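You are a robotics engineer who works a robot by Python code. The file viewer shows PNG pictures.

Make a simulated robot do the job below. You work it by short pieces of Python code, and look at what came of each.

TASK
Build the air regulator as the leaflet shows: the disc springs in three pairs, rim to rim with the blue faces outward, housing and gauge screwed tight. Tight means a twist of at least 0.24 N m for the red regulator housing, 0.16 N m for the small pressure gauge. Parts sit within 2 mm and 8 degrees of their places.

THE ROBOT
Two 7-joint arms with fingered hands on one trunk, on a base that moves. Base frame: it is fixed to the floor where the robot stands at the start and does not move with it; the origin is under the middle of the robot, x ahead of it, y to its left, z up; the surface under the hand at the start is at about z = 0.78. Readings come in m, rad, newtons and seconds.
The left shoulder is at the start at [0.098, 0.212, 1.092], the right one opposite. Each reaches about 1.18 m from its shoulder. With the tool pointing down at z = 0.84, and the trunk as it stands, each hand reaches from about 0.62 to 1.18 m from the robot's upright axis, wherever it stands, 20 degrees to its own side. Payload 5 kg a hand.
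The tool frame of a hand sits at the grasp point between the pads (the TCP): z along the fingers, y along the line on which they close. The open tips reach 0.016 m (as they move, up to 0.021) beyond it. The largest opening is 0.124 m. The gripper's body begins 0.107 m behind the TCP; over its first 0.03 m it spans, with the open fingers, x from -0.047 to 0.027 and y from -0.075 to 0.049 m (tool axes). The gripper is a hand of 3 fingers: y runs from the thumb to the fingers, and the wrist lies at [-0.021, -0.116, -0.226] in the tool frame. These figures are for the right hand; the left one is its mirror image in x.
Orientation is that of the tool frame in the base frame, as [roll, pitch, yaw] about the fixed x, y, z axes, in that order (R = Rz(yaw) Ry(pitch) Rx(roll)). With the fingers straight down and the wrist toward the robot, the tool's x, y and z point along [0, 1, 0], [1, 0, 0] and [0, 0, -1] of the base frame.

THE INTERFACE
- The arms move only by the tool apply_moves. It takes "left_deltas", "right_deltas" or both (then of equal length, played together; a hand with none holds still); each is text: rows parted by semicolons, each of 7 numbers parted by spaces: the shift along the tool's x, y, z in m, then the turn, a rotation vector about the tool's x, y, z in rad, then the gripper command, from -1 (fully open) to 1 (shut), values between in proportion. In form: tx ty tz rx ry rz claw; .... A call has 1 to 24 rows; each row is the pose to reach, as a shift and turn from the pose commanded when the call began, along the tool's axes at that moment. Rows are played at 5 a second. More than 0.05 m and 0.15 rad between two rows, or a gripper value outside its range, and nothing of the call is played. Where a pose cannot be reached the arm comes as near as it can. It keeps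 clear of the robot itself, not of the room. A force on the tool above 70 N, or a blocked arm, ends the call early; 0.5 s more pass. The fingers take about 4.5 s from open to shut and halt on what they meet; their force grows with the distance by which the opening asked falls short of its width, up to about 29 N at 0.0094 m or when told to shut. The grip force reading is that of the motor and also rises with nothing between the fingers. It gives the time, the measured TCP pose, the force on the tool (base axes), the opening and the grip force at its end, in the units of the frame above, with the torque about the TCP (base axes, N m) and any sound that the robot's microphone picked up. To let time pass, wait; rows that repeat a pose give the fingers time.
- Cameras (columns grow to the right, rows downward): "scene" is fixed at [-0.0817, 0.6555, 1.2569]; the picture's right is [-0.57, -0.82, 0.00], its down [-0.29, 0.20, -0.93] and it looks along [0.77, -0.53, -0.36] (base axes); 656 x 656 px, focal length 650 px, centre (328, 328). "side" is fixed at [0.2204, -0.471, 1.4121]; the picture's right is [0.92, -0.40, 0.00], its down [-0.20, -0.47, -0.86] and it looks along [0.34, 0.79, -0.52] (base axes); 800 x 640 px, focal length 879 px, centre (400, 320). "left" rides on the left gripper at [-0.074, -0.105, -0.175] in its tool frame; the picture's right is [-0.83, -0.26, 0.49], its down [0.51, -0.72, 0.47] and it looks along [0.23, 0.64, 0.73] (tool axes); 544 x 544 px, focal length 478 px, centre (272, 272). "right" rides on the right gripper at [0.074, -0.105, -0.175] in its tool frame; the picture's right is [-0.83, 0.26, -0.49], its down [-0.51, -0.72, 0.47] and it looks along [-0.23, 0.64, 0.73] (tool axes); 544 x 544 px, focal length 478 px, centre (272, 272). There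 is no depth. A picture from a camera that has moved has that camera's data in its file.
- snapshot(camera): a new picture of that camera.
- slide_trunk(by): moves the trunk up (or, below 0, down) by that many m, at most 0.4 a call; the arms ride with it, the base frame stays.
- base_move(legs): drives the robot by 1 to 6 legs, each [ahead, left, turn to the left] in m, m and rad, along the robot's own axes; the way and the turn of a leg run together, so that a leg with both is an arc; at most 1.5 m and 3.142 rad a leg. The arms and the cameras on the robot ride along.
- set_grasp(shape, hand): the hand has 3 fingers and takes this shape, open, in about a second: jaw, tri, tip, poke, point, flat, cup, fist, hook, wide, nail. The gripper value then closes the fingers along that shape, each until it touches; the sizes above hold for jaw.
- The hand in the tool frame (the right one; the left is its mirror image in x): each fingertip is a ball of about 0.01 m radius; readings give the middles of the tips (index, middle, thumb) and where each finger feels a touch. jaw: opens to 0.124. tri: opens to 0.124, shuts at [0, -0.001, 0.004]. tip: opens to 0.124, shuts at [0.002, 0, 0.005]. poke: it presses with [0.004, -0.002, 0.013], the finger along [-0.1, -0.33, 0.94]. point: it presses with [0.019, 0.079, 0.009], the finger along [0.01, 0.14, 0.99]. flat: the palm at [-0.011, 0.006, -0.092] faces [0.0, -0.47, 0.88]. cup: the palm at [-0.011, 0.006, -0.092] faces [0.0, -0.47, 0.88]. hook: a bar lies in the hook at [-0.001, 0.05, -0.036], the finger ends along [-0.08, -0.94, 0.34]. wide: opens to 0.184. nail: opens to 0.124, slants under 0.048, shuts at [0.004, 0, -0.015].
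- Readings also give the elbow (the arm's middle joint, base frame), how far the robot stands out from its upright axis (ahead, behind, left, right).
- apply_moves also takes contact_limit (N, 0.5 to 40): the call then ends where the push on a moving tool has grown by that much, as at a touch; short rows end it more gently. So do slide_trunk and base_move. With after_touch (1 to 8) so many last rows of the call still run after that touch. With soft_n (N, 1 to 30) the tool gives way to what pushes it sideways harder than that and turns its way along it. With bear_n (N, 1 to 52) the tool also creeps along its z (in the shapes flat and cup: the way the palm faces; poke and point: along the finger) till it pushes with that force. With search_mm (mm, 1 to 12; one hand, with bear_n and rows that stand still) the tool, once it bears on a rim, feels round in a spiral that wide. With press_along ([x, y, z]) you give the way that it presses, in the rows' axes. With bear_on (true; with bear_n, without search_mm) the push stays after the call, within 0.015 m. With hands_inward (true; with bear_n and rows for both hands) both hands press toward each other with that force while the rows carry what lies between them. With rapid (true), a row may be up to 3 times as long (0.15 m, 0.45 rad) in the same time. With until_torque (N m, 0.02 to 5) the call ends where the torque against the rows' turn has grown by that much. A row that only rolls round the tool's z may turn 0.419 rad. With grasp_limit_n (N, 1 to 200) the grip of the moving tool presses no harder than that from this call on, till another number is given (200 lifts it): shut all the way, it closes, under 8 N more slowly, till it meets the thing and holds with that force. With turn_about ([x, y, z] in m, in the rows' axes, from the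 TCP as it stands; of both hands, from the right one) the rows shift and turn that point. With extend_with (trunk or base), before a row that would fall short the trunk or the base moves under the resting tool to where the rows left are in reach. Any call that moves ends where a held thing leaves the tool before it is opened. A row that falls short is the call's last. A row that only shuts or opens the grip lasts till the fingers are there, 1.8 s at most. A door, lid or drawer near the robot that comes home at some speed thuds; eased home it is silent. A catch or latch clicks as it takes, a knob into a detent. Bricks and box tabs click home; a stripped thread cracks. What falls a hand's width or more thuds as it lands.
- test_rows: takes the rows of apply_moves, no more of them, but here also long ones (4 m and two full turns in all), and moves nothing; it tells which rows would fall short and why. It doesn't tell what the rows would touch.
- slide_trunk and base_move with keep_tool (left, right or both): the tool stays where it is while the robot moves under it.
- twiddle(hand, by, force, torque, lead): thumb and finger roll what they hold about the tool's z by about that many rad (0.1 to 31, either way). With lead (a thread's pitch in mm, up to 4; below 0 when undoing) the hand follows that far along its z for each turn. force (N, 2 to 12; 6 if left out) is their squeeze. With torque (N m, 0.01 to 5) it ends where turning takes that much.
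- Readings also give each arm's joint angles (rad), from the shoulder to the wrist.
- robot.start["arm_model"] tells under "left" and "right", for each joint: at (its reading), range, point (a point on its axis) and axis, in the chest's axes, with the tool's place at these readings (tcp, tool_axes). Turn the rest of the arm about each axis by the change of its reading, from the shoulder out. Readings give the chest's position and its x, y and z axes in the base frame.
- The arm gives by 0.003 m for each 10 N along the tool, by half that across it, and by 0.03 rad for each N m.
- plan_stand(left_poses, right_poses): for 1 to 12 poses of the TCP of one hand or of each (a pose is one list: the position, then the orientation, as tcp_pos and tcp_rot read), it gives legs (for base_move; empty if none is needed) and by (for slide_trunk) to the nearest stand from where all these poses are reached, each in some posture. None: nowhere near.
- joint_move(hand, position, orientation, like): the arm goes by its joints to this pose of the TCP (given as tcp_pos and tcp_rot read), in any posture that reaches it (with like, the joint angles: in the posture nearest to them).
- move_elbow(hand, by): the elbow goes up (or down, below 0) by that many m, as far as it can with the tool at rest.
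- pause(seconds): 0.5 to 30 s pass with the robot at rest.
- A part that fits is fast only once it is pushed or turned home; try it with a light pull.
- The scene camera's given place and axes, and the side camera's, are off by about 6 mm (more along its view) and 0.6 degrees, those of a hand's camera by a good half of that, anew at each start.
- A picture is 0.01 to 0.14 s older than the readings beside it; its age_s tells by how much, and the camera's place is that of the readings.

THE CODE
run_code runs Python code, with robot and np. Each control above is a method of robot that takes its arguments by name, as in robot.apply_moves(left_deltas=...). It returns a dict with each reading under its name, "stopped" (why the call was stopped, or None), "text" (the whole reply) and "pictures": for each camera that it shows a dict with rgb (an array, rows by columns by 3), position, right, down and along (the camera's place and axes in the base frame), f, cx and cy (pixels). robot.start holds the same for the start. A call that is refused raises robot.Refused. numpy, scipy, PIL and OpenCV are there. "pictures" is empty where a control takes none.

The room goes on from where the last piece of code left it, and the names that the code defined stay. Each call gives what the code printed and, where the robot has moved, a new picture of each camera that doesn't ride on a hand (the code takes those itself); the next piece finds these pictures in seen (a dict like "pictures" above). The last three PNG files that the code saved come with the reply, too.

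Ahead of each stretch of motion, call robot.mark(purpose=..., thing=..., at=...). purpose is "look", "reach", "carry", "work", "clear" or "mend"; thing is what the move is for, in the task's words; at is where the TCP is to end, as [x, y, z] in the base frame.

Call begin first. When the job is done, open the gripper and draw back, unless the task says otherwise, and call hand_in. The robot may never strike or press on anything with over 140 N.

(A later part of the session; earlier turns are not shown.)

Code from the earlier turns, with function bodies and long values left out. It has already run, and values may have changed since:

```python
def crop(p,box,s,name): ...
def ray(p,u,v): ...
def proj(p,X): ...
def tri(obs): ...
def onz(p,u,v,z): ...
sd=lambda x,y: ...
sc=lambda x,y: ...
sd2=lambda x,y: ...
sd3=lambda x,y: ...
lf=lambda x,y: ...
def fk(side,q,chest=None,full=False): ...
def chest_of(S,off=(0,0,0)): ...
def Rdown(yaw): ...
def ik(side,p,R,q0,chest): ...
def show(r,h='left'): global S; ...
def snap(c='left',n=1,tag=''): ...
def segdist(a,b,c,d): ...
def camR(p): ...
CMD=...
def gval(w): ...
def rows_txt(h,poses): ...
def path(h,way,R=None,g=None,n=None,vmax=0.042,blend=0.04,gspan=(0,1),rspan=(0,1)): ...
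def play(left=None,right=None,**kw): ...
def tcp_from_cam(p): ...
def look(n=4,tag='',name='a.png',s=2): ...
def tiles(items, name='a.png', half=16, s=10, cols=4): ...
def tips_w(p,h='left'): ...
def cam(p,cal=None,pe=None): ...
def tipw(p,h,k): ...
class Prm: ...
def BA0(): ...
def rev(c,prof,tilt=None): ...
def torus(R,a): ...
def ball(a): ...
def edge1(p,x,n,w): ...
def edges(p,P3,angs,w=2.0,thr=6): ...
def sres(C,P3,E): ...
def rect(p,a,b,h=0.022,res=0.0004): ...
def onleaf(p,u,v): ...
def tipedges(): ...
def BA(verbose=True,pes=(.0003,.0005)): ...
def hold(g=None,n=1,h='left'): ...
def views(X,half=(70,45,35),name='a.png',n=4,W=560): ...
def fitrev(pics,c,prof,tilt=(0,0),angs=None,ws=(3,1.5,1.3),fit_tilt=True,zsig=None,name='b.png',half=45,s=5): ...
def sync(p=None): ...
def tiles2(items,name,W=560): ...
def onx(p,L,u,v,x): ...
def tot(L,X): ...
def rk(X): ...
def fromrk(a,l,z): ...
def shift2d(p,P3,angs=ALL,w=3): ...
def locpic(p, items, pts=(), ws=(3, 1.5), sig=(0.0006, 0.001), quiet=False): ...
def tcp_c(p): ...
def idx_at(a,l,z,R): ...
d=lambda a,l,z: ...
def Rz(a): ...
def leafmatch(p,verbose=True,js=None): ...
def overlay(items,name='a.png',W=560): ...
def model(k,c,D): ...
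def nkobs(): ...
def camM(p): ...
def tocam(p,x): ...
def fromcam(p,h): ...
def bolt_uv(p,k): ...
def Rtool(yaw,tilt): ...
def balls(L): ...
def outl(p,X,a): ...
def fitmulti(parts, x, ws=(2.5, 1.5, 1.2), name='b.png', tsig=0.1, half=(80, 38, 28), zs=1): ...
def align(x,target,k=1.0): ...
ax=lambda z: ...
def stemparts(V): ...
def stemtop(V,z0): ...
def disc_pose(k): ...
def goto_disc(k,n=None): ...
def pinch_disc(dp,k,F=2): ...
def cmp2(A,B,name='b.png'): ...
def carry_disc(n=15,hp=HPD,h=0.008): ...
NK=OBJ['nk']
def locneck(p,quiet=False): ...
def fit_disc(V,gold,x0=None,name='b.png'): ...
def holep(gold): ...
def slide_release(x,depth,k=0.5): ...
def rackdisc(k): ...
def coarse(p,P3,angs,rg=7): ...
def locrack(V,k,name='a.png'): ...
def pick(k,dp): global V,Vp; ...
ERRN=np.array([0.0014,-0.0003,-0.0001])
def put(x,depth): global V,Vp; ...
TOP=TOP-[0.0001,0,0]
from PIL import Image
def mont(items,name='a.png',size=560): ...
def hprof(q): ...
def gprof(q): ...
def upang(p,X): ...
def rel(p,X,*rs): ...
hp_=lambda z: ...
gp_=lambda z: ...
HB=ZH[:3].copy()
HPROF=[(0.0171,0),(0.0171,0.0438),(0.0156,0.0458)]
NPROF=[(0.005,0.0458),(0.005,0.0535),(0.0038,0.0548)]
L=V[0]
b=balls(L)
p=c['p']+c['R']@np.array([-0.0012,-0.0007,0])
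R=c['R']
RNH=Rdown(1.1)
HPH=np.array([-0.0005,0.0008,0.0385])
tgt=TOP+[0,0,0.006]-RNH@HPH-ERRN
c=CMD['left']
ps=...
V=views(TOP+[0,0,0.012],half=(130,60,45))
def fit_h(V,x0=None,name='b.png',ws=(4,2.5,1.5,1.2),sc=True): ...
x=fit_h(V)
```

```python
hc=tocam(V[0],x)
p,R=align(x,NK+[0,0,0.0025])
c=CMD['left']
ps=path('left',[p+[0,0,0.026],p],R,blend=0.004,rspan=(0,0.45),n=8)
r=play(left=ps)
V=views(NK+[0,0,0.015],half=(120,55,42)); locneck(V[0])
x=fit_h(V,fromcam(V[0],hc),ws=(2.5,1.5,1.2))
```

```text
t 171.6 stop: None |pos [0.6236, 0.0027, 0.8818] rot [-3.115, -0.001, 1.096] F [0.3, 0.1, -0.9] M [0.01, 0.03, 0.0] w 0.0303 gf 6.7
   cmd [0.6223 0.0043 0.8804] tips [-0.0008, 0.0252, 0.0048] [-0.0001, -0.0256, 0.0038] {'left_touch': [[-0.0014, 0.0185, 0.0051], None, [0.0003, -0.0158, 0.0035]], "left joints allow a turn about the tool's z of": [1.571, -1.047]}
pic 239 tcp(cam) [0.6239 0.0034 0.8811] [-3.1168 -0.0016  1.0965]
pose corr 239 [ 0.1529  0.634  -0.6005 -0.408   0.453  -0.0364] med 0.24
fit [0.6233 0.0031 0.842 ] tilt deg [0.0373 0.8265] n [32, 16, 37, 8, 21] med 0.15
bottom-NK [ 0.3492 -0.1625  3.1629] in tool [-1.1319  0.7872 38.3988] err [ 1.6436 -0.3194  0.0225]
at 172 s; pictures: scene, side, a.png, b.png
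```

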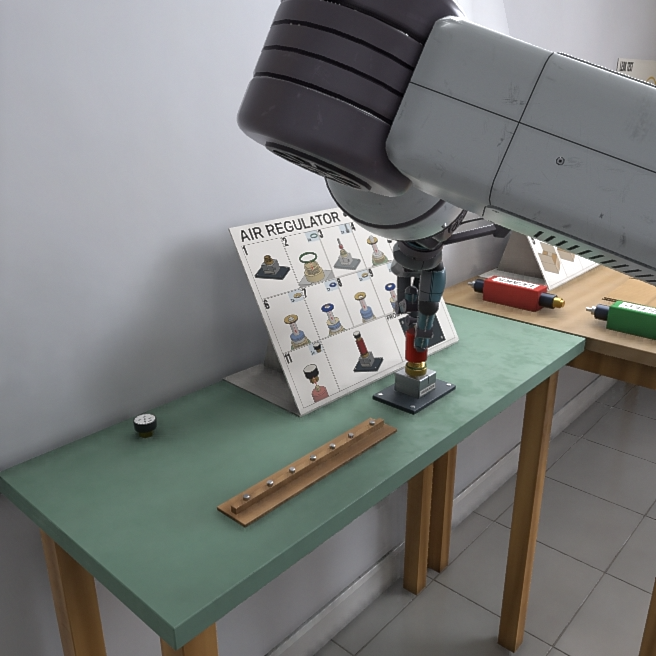

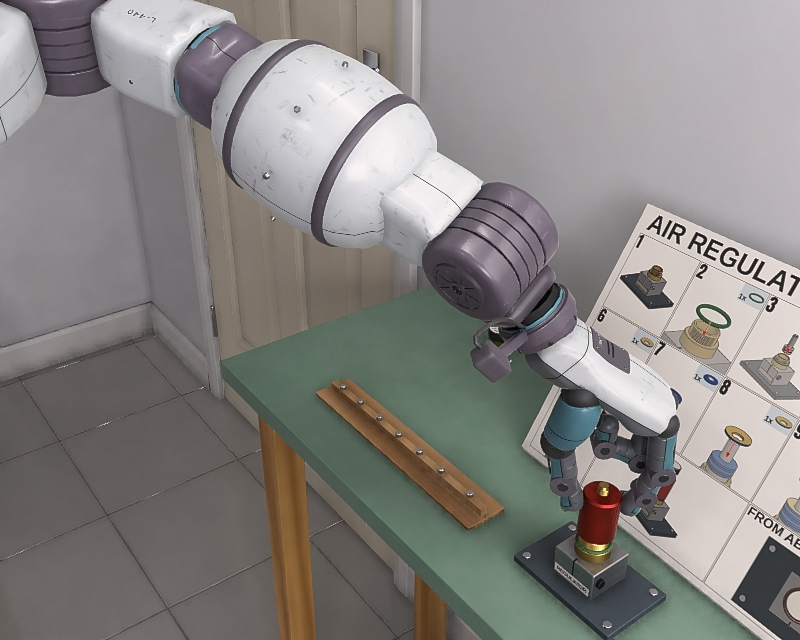

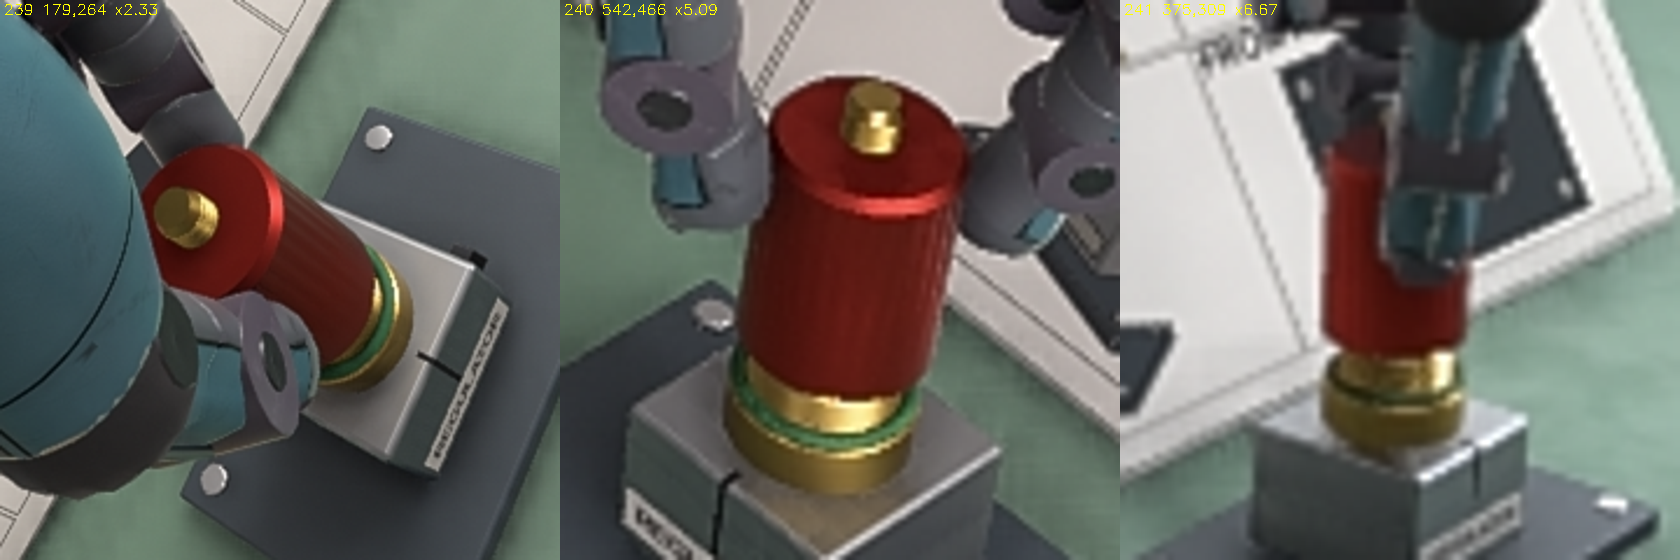

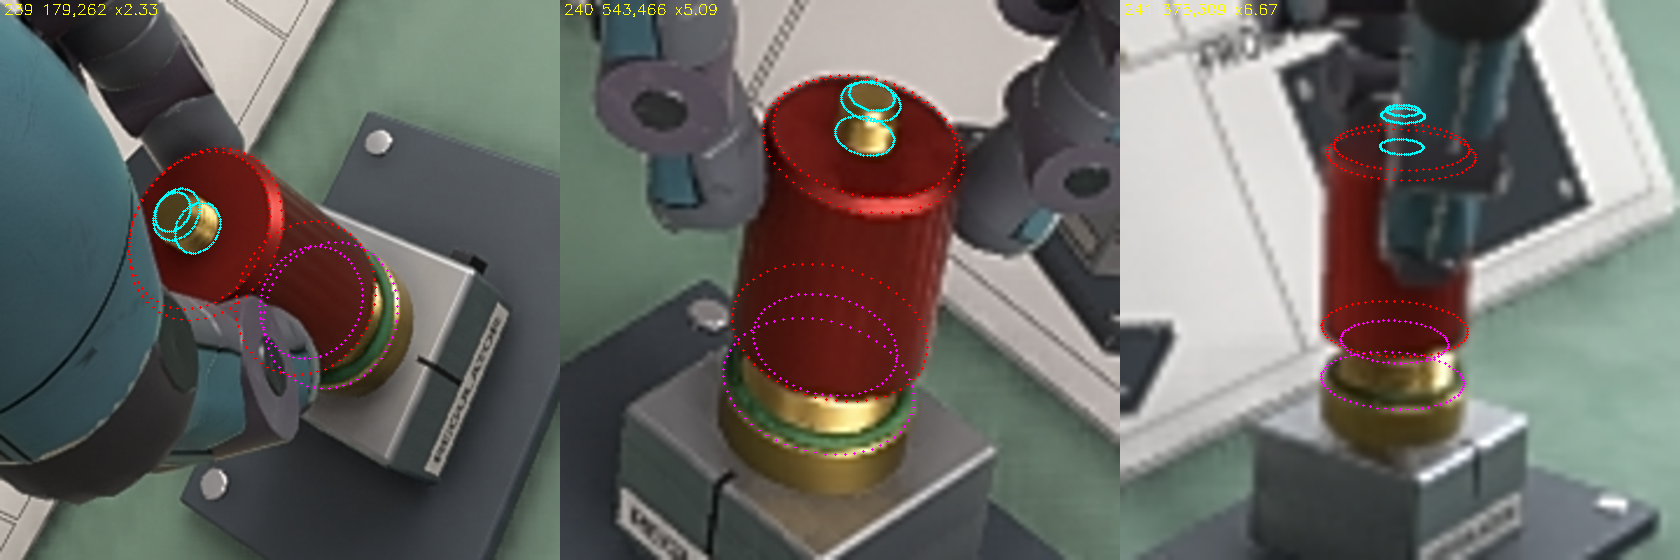

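```python
hc=tocam(V[0],x)
p,R=align(x,NK+[0.0001,0,0],k=0.8)
zs=[0.0022,0.0012,0.0002,-0.0008,-0.0018,-0.0028,-0.0038,-0.0048,-0.0058,-0.0068,-0.0078]
robot.mark(purpose='carry',thing='regulator housing',at=list(p-[0,0,0.003]))
r=play(left=[(p+[0,0,z],R,1.0) for z in zs],contact_limit=2.5)
V=views(NK+[0,0,0.012],half=(120,55,42)); locneck(V[0])
x=fit_h(V,fromcam(V[0],hc),ws=(2.5,1.5,1.2))
print(r['text'][:400])
```

```text
t 173.4 stop: stopped in row 6 (left hand): the force on the tool changed by as much as was asked; the commanded pose now lies on the row's line, as far along as the tool got |pos [0.622, 0.0035, 0.877] rot [-3.127, -0.001, 1.098] F [-0.4, -0.2, -2.2] M [-0.05, 0.01, -0.03] w 0.0302 gf 7.2
   cmd [0.6216 0.0045 0.8694] tips [-0.0008, 0.0252, 0.0048] [-0.0001, -0.0256, 0.0038] {'left_touch': [[-0.0006, 0.0184, 0.0052], None, [-0.0002, -0.0161, 0.0031]], "left joints allow a turn about the tool's z of": [1.571, -1.047], 'stopped in row 6 (left hand)': "the force on the tool changed by as much as was asked; the commanded pose now lies on the row's line, as far along as the tool got"}
pic 242 tcp(cam) [0.6229 0.0043 0.8772] [-3.1262 -0.0024  1.0975]
pose corr 242 [ 0.244   0.1335 -1.6406 -1.6016  1.3114 -1.1338] med 0.28
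fit [0.6227 0.0029 0.8368] tilt deg [-0.0516 -0.1927] n [32, 17, 38, 7, 16] med 0.15
bottom-NK [-0.1965 -0.359  -2.045 ] in tool [-1.0953  0.9652 38.5425] err [ 1.3163 -0.4667  5.9378]
clock: 173.4
left_tcp_pos: [0.622, 0.0035, 0.877]
left_tcp_rot: [-3.127, -0.001, 1.098]
left_ft_force: [-0.4, -0.2, -2.2]
left_moment: [-0.05, 0.01, -0.03]
left_gripper_width: 0.0302
left_gripper_force: 7.2
left_shape: tip
left_fingertips: [[-0.0008, 0.0252, 0.0048], [0.0118, -0.0034, -0.0711], [-0.0001, -0.0256, 0.0038]]
left_touch: [[-0.0006, 0.0184, 0.0052], -, [-0.0002, -0.0161, 0.0031]]
left_
at 173 s; pictures: scene, side, a.png, b.png
```

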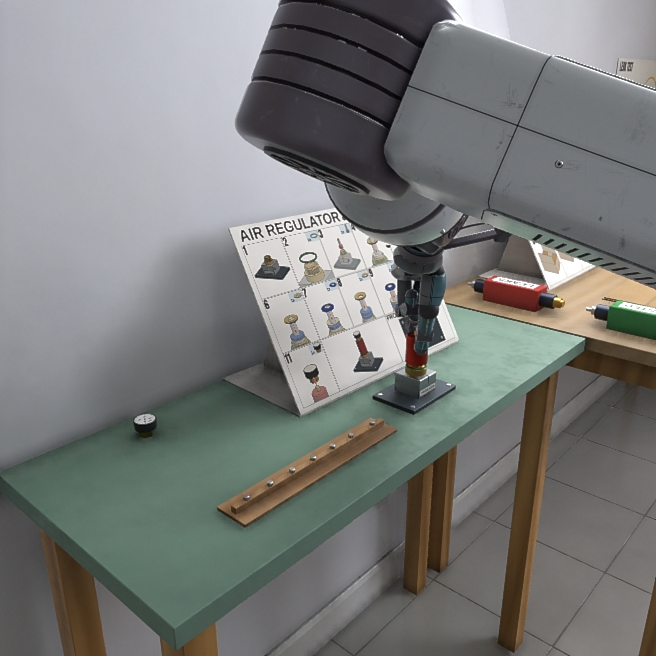

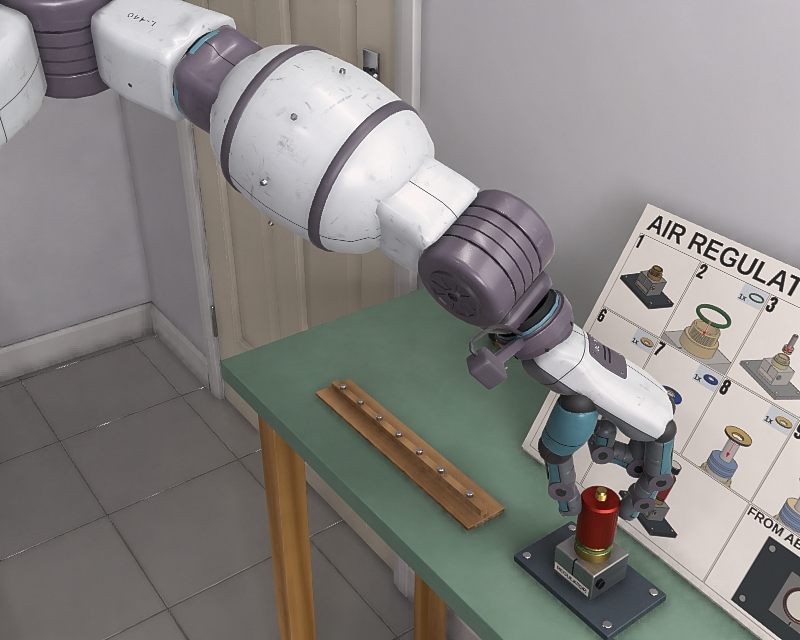

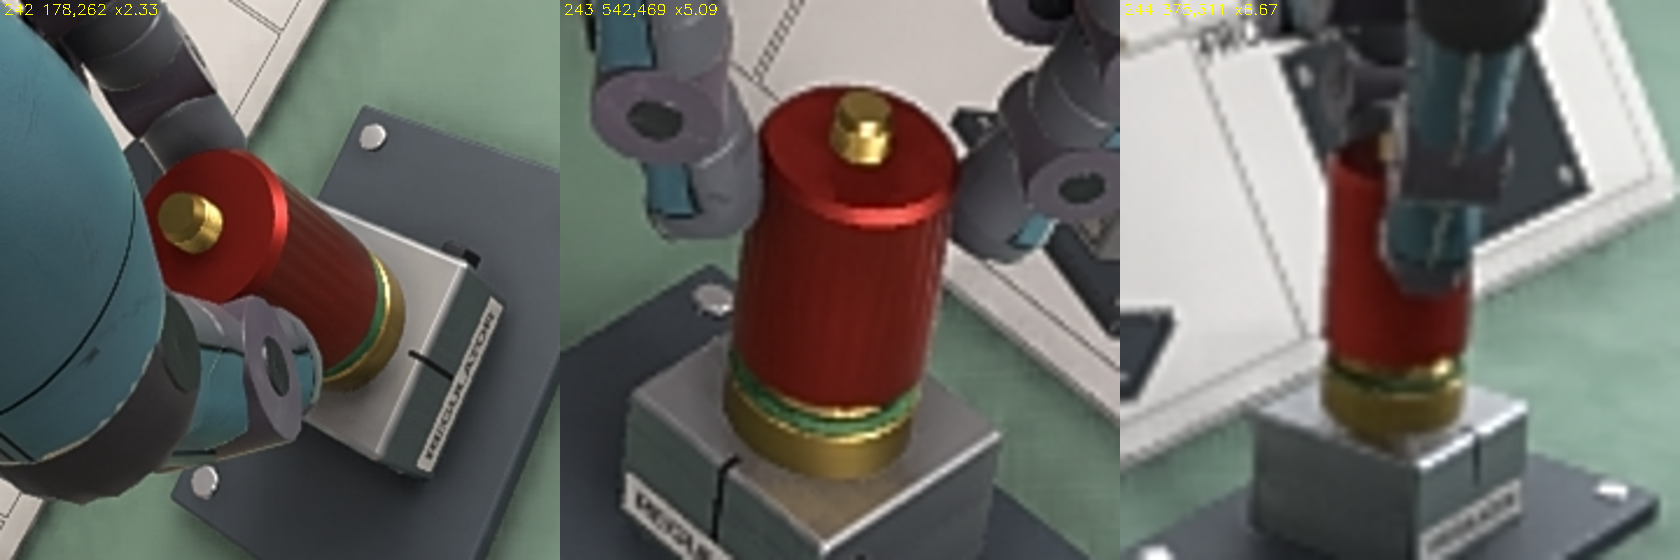

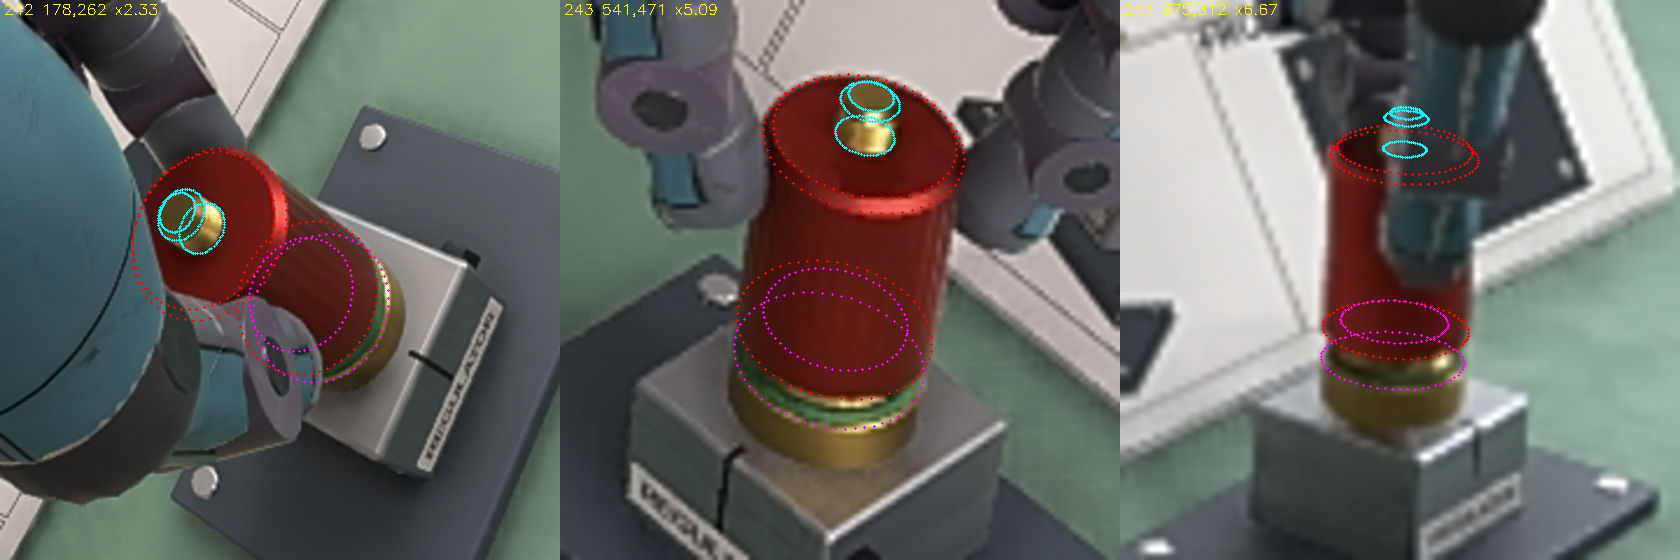

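```python
CMD['left']['p']=p+[0,0,-0.0015]; x_start=x.copy(); V_start=V
robot.mark(purpose='work',thing='regulator housing',at=list(p-[0,0,0.0075]))
r=show(robot.twiddle(hand='left',by=6.28,force=6,torque=0.15,lead=2.0))
print(r['text'])
V=views(NK+[0,0,0.012],half=(120,55,42)); locneck(V[0])
x=fit_h(V,x-[0,0,0.0015,0,0],ws=(4,2.5,1.5,1.2))
```

```text
t 195.8 stop: None |pos [0.6215, 0.0042, 0.8754] rot [-3.128, -0.001, 1.098] F [0.4, 0.6, -0.6] M [0.02, 0.02, -0.03] w 0.0388 gf 0.0
clock: 195.8
left_tcp_pos: [0.6215, 0.0042, 0.8754]
left_tcp_rot: [-3.128, -0.001, 1.098]
left_ft_force: [0.4, 0.6, -0.6]
left_moment: [0.02, 0.02, -0.03]
left_gripper_width: 0.0388
left_gripper_force: 0.0
left_shape: tip
left_fingertips: [[-0.0025, 0.0289, 0.0053], [0.0126, -0.0031, -0.0621], [0.0027, -0.0292, 0.0029]]
left_joint angles: [-0.478, 2.44, 0.969, 1.836, 1.396, -0.698, 0.775]
left_elbow: [0.2685, 0.4011, 1.2474]
right_tcp_pos: [0.4003, -0.52, 0.9708]
right_tcp_rot: [3.14, -0.001, 1.455]
right_ft_force: [0.7, 0.7, 1.1]
right_moment: [0.04, 0.0, 0.03]
right_gripper_width: 0.1234
right_gripper_force: 0.0
right_shape: jaw
right_fingertips: [[0.0094, 0.0712, 0.0037], [-0.0156, 0.0716, 0.005], [0.0003, -0.0722, 0.0025]]
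right_joint angles: [1.998, 1.606, -1.105, 2.314, 1.276, -1.326, 0.86]
right_elbow: [-0.0631, -0.7897, 1.1036]
trunk travel left (down, up): [-0.281, 0.282]
robot x, y, heading: [-0.1838, -0.103, 0.002]
stands out: [0.864, 0.296, 0.592, 0.773]
chest position: [-0.098, -0.0989, 1.1041]
chest axes: [[0.8105, 0.0018, -0.5857], [-0.0022, 1.0, 0.0], [0.5857, 0.0013, 0.8105]]
fingers rolled: 6.266
strokes: 11
pic 245 tcp(cam) [0.624  0.0047 0.875 ] [-3.1283 -0.0017  1.097 ]
pose corr 245 [-0.582   0.2372 -0.5822 -0.7811  2.6244 -0.6753] med 0.21
fit [0.6228 0.0029 0.8351] tilt deg [-0.2131 -0.0707] n [35, 17, 32, 8, 20] med 0.18
bottom-NK [-0.1307 -0.3237 -3.7144] in tool [-1.6272  1.2814 38.8866] err [ 1.338   0.2118 -1.6836]
at 196 s; pictures: scene, side, a.png, b.png
```

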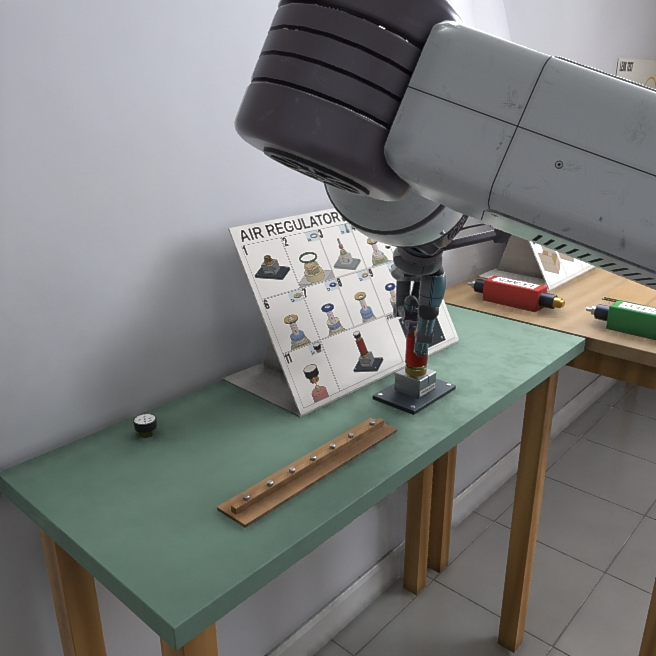

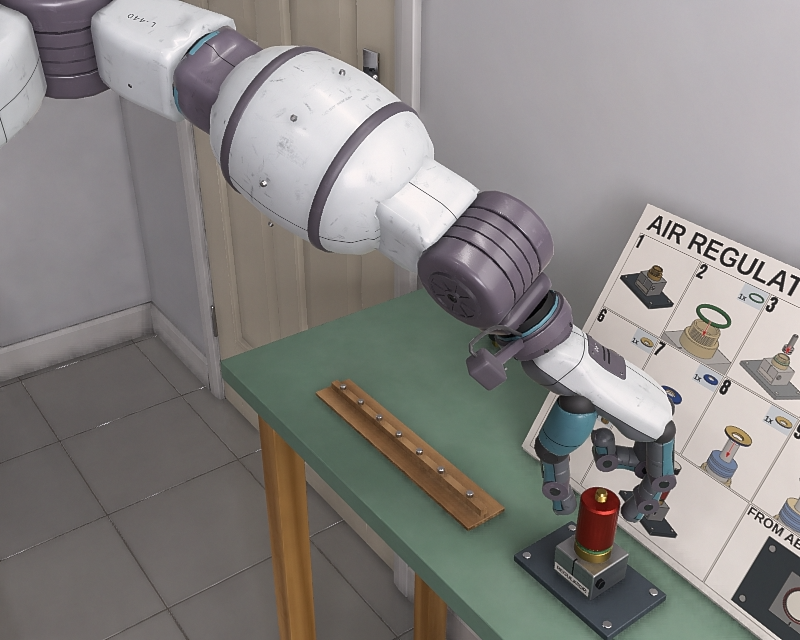

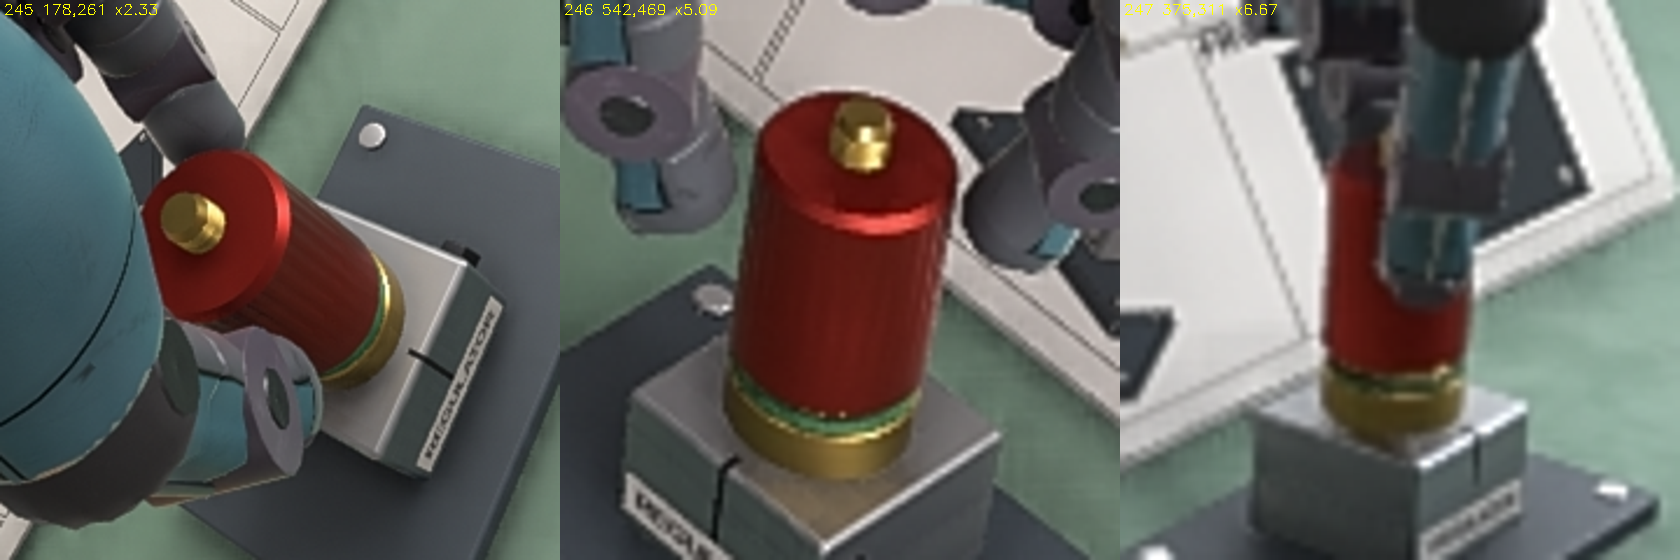

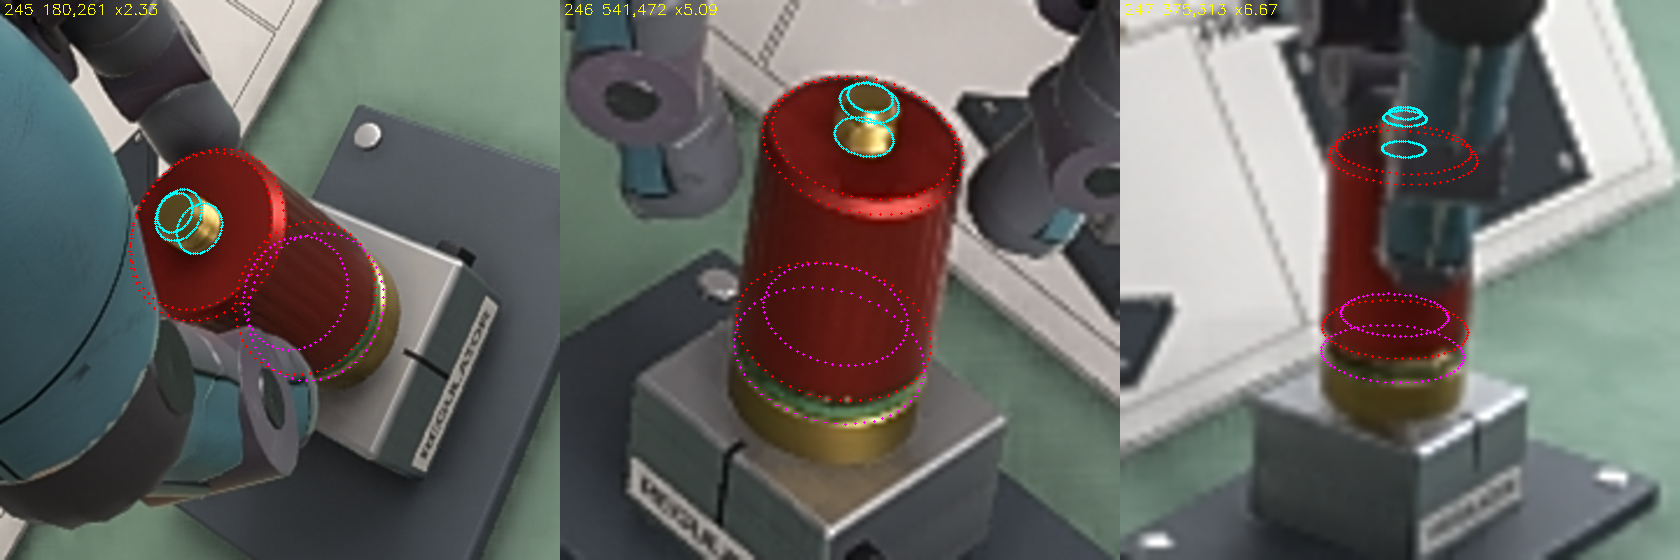

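```python
def tw(**k):
    r=show(robot.twiddle(hand='left',**k))
    print({k:v for k,v in r.items() if k not in robot.start and k!='text'},r['left_fingertips'])
    return r
r=tw(by=25,force=8,torque=0.33,lead=1.7)
V=views(NK+[0,0,0.012],half=(120,55,42)); locneck(V[0])
x=fit_h(V,x-[0,0,0.0035,0,0],ws=(4,2.5,1.5,1.2))
```

```text
t 282.4 stop: the grip shut on nothing |pos [0.5986, -0.0074, 0.8706] rot [-3.126, -0.001, 0.793] F [0.4, -0.5, 0.4] M [0.0, -0.01, 0.0] w 0.0 gf 19.9
{'left_mean force': [-0.03, -0.06, 0.03], 'right_mean force': [0.01, 0.06, 0.14], 'fingers rolled': 14.765, 'strokes': 22} [[-0.0043, 0.0056, 0.0045], [0.0133, -0.0039, -0.0705], [-0.0007, -0.0093, 0.0024]]
pic 248 tcp(cam) [ 0.6004 -0.0073  0.8696] [-3.1254 -0.0001  0.7928]
pose corr 248 [-0.4931 -0.0819 -0.5785  0.018   0.258   0.263 ] med 0.38
fit [0.6229 0.0035 0.8324] tilt deg [ 0.9808 -0.1521] n [6, 0, 32, 5, 19] med 0.27
bottom-NK [-0.0727  0.2373 -6.4245] in tool [23.8093  9.3829 36.4615] err [-21.7025 -11.795   -6.6841]
at 282 s; pictures: scene, side, a.png, b.png
```

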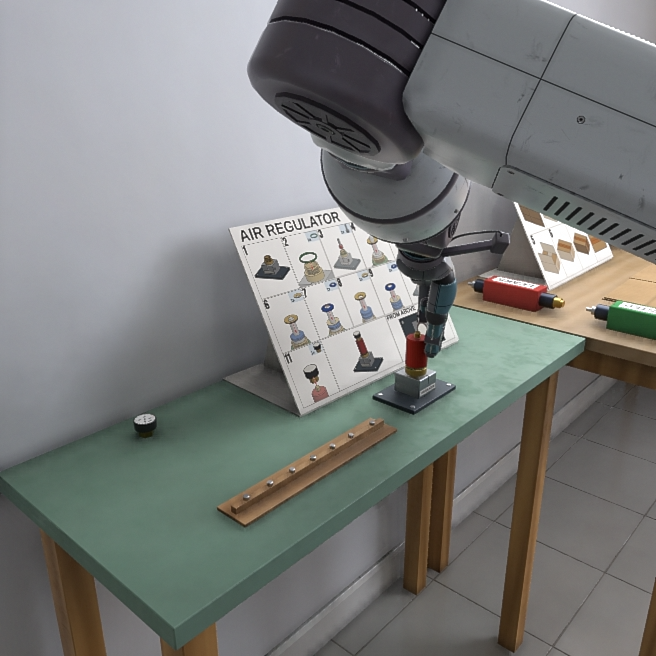

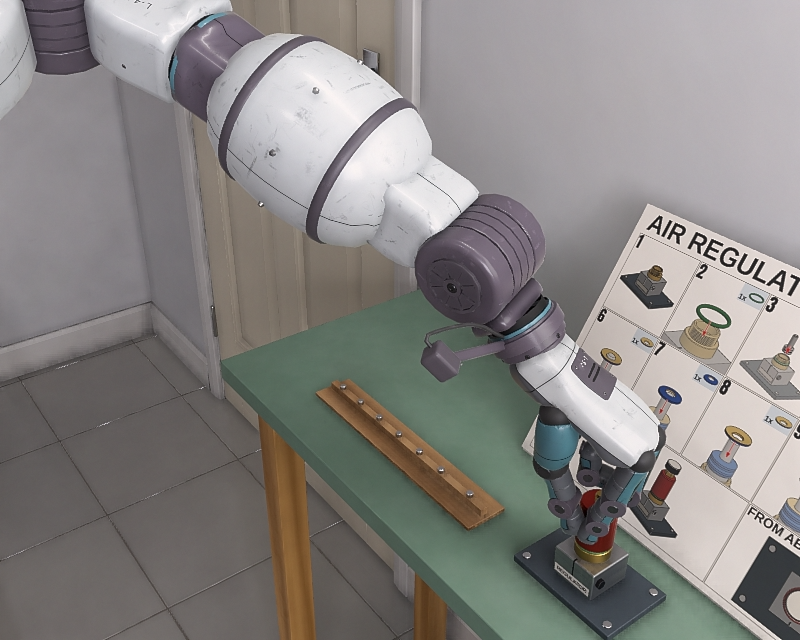

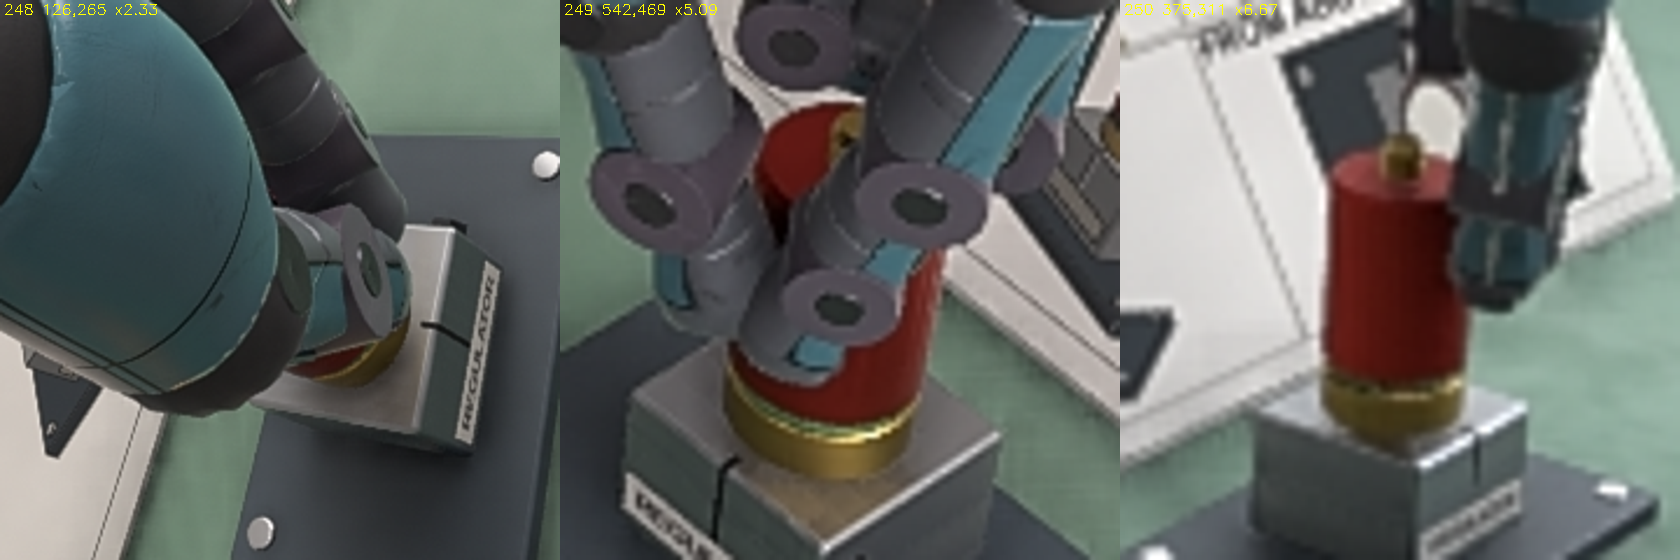

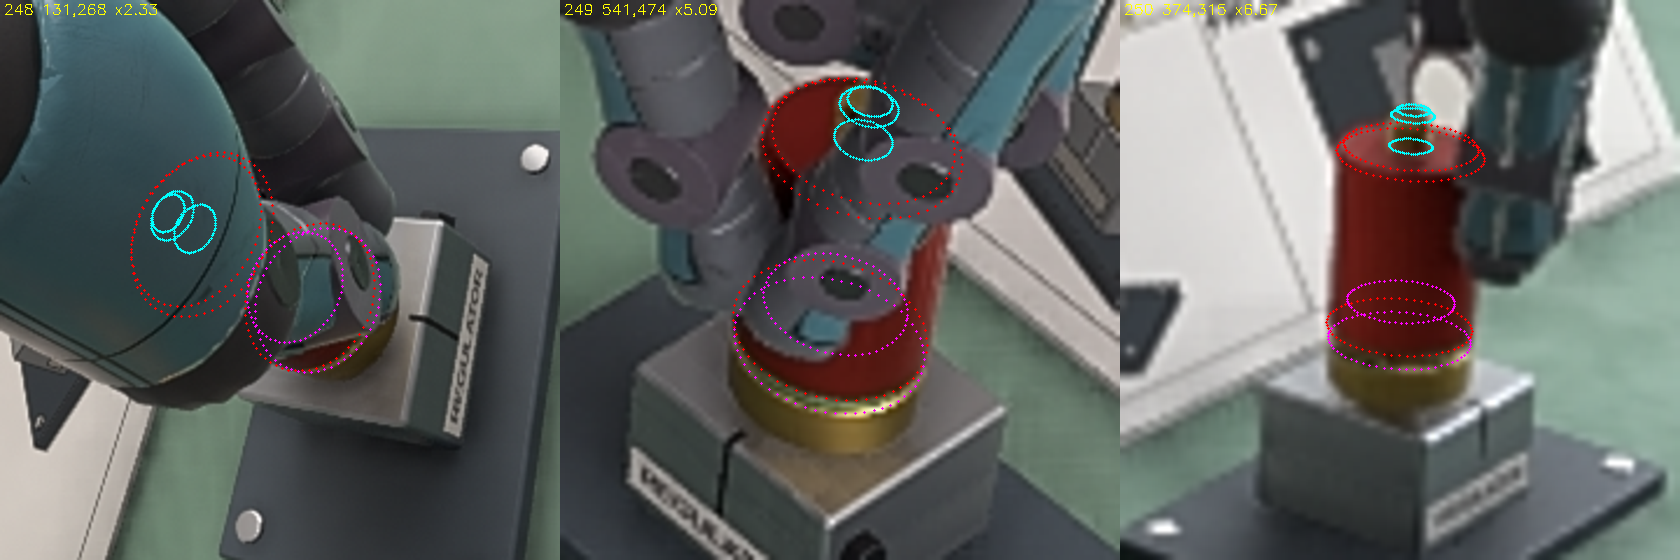

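```python
print(r['text'])
L,A,B=V
A=snap('side',8);B=snap('scene',8)
X=x[:3]+[0,0,.02]
AX=np.array([NK[0]-0.00015,NK[1]-0.00033])
x=np.r_[AX,NK[2]-0.007,0,0]
x=fitmulti([(A,HPROF,rel(A,X,(110,260,6),(-60,-20,6))),(B,HPROF,rel(B,X,(-260,-25,6))),(B,NPROF,rel(B,X,(-90,-30,10)))],x,ws=(1.2,1.2,1.2),tsig=0.003)
print((x[:3]-NK)*1000)
overlay([(p,x[:3]+[0,0,.02],hf,[rev(x[:3],HPROF,x[3:]),rev(x[:3],NPROF,x[3:]),rev(NK,[(0.0168,-0.010)])]) for p,hf in [(A,50),(B,35)]]+[(A,x[:3],25,[])]+[(B,x[:3],18,[]),(V_start[2],x[:3],18,[]),(V_start[1],x[:3],25,[])],'a.png')
```

```text
clock: 282.4
left_tcp_pos: [0.5986, -0.0074, 0.8706]
left_tcp_rot: [-3.126, -0.001, 0.793]
left_ft_force: [0.4, -0.5, 0.4]
left_mean force: [-0.03, -0.06, 0.03]
left_moment: [0.0, -0.01, 0.0]
left_gripper_width: 0.0
left_gripper_force: 19.9
left_shape: tip
left_fingertips: [[-0.0043, 0.0056, 0.0045], [0.0133, -0.0039, -0.0705], [-0.0007, -0.0093, 0.0024]]
left_joint angles: [-0.407, 2.47, 0.848, 1.833, 1.73, -0.518, 0.279]
left_elbow: [0.2677, 0.3895, 1.2697]
right_tcp_pos: [0.4003, -0.52, 0.9708]
right_tcp_rot: [3.14, -0.001, 1.455]
right_ft_force: [0.1, -0.6, 0.4]
right_mean force: [0.01, 0.06, 0.14]
right_moment: [-0.01, -0.02, 0.0]
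right_gripper_width: 0.1234
right_gripper_force: 0.0
right_shape: jaw
right_fingertips: [[0.0094, 0.0712, 0.0037], [-0.0156, 0.0716, 0.005], [0.0003, -0.0722, 0.0025]]
right_joint angles: [1.998, 1.606, -1.105, 2.314, 1.276, -1.326, 0.86]
right_elbow: [-0.0631, -0.7897, 1.1036]
trunk travel left (down, up): [-0.281, 0.282]
robot x, y, heading: [-0.1838, -0.103, 0.002]
stands out: [0.838, 0.296, 0.584, 0.773]
chest position: [-0.098, -0.0988, 1.1039]
chest axes: [[0.8104, 0.0018, -0.5858], [-0.0022, 1.0, 0.0], [0.5858, 0.0013, 0.8104]]
fingers rolled: 14.765
strokes: 22
stopped: the grip shut on nothing
fit [0.6226 0.003  0.8325] tilt deg [ 0.0073 -0.0381] n [31, 31, 6] med 0.13
[-0.2815 -0.2249 -6.3779]
at 282 s; pictures: a.png
```

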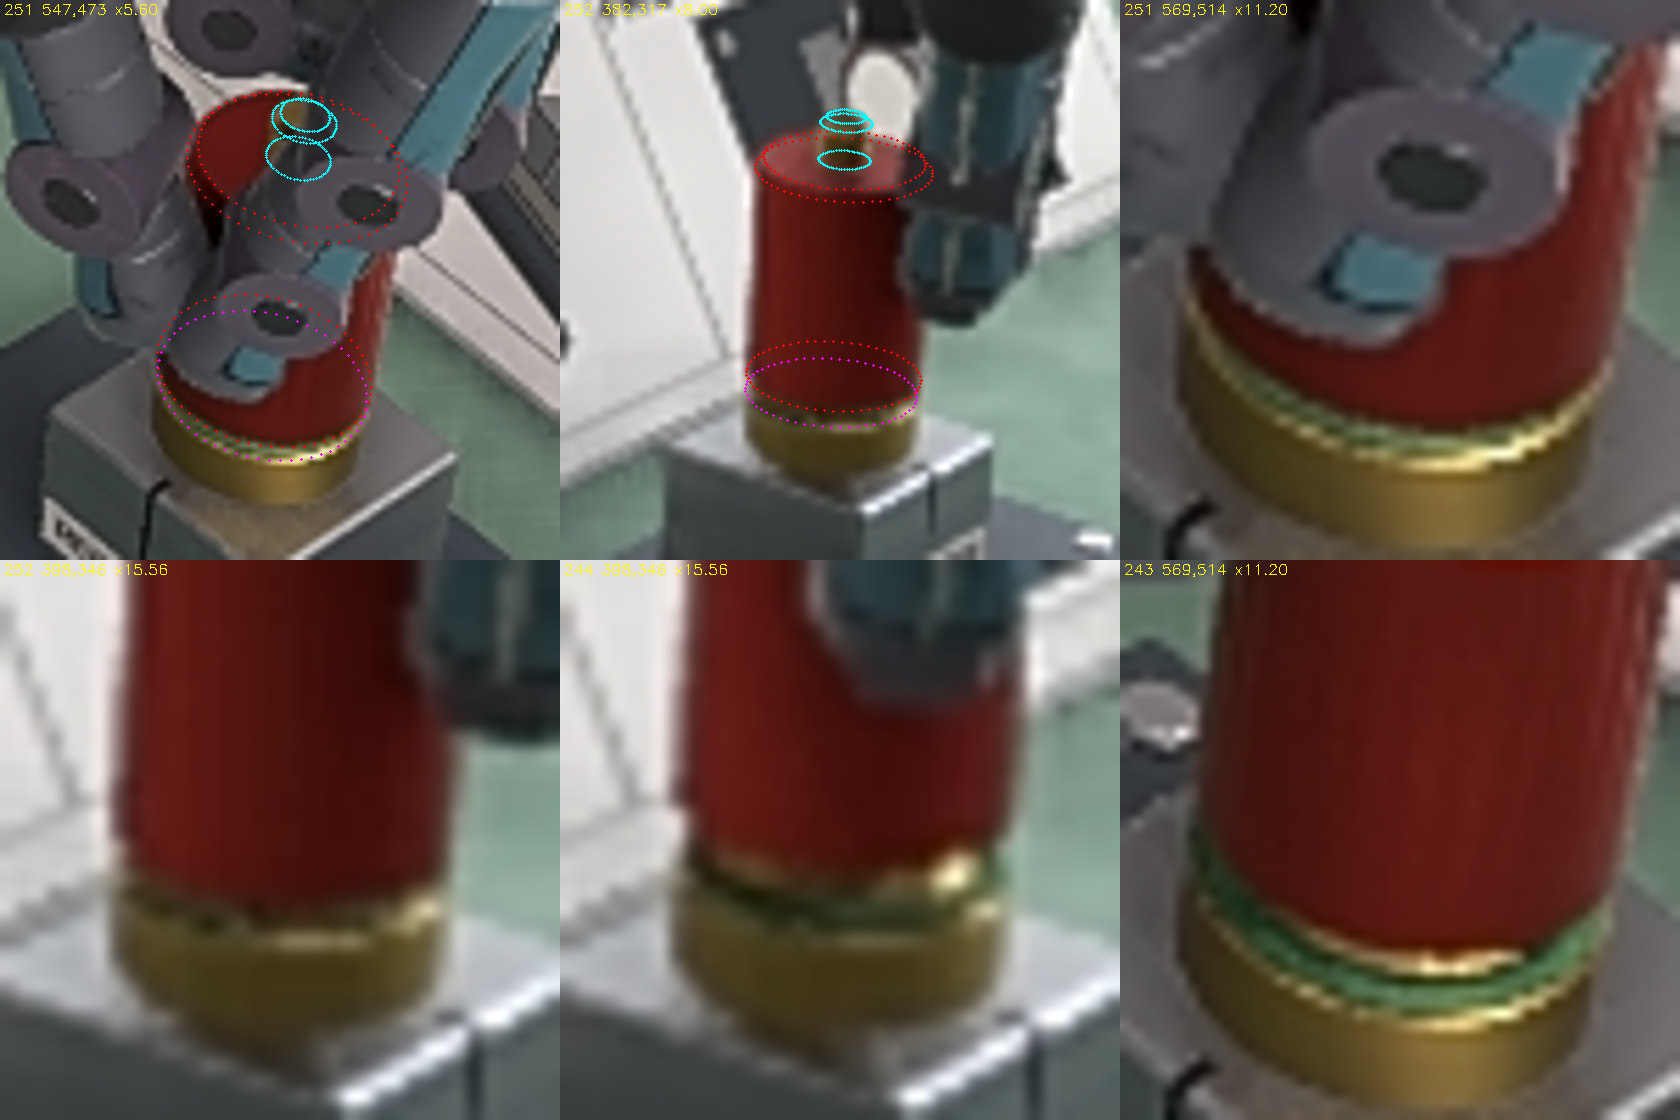

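```python
t,Rt=tcp_c(V[0]);CMD['left']=dict(p=t-ERRN,R=Rt,g=1.0)
xh=x.copy()
PT=np.array([0.0037,0.002,0.0045]);RT=Rdown(1.4)
tgt=np.r_[AX,xh[2]+0.0338]-RT@PT-ERRN
robot.mark(purpose='mend',thing='regulator housing',at=list(tgt))
c=CMD['left']
r=play(left=path('left',[c['p']+[0,0,0.025]],g=gval(0.03),n=5))
r=show(robot.set_grasp(shape='tri',hand='left'));CMD['left']['g']=-1.0;print(r['left_fingertips'],r.get('left_touch'))
r=play(left=path('left',[tgt+[0,0,0.02],tgt],RT,g=gval(0.046),n=12,blend=0.015,rspan=(0,0.85),gspan=(0,1)))
print(r['left_fingertips'])
V=views(NK+[0,0,0.012],half=(120,60,45)); locneck(V[0])
t,Rt=tcp_c(V[0]);print('axis in tool',Rt.T@(np.r_[AX,xh[2]+0.0338]-t)*1000,'err',(t-CMD['left']['p'])*1000)
```

```text
t 284.0 stop: None |pos [0.5995, -0.0089, 0.8949] rot [-3.126, -0.001, 0.793] F [0.6, -0.2, -0.1] M [0.0, 0.01, -0.02] w 0.0257 gf 0.1
   cmd [ 0.5985 -0.007   0.8941] tips [-0.0019, 0.0241, 0.0047] [0.0003, -0.0256, 0.0035] {"left joints allow a turn about the tool's z of": [1.222, -1.396]}
t 284.9 stop: None |pos [0.5995, -0.0091, 0.8948] rot [-3.126, -0.001, 0.793] F [0.4, 0.9, -0.2] M [0.02, -0.02, 0.01] w 0.1195 gf 0.0
[[-0.0116, 0.0682, 0.005], [0.0129, 0.0679, 0.0049], [-0.0004, -0.0711, 0.0034]] None
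t 288.4 stop: None |pos [0.6203, -0.0017, 0.8707] rot [-3.141, 0.004, 1.398] F [-0.4, 0.0, -0.5] M [-0.02, 0.0, 0.0] w 0.0473 gf 0.0
   cmd [ 0.6188 -0.0001  0.8709] tips [-0.0114, 0.0324, 0.0043] [-0.0005, -0.0346, 0.0047] {"left joints allow a turn about the tool's z of": [1.92, -0.698]}
[[-0.0114, 0.0324, 0.0043], [0.0121, 0.0324, 0.005], [-0.0005, -0.0346, 0.0047]]
pic 253 tcp(cam) [ 0.6204 -0.0007  0.8701] [-3.1401  0.0033  1.3988]
pose corr 253 [-0.5016  1.0754 -0.331  -1.1332  0.6443 -0.816 ] med 0.2
axis in tool [3.3115 2.4706 3.3482] err [ 1.0056  0.1828 -1.232 ]
at 288 s; pictures: scene, side, a.png
```

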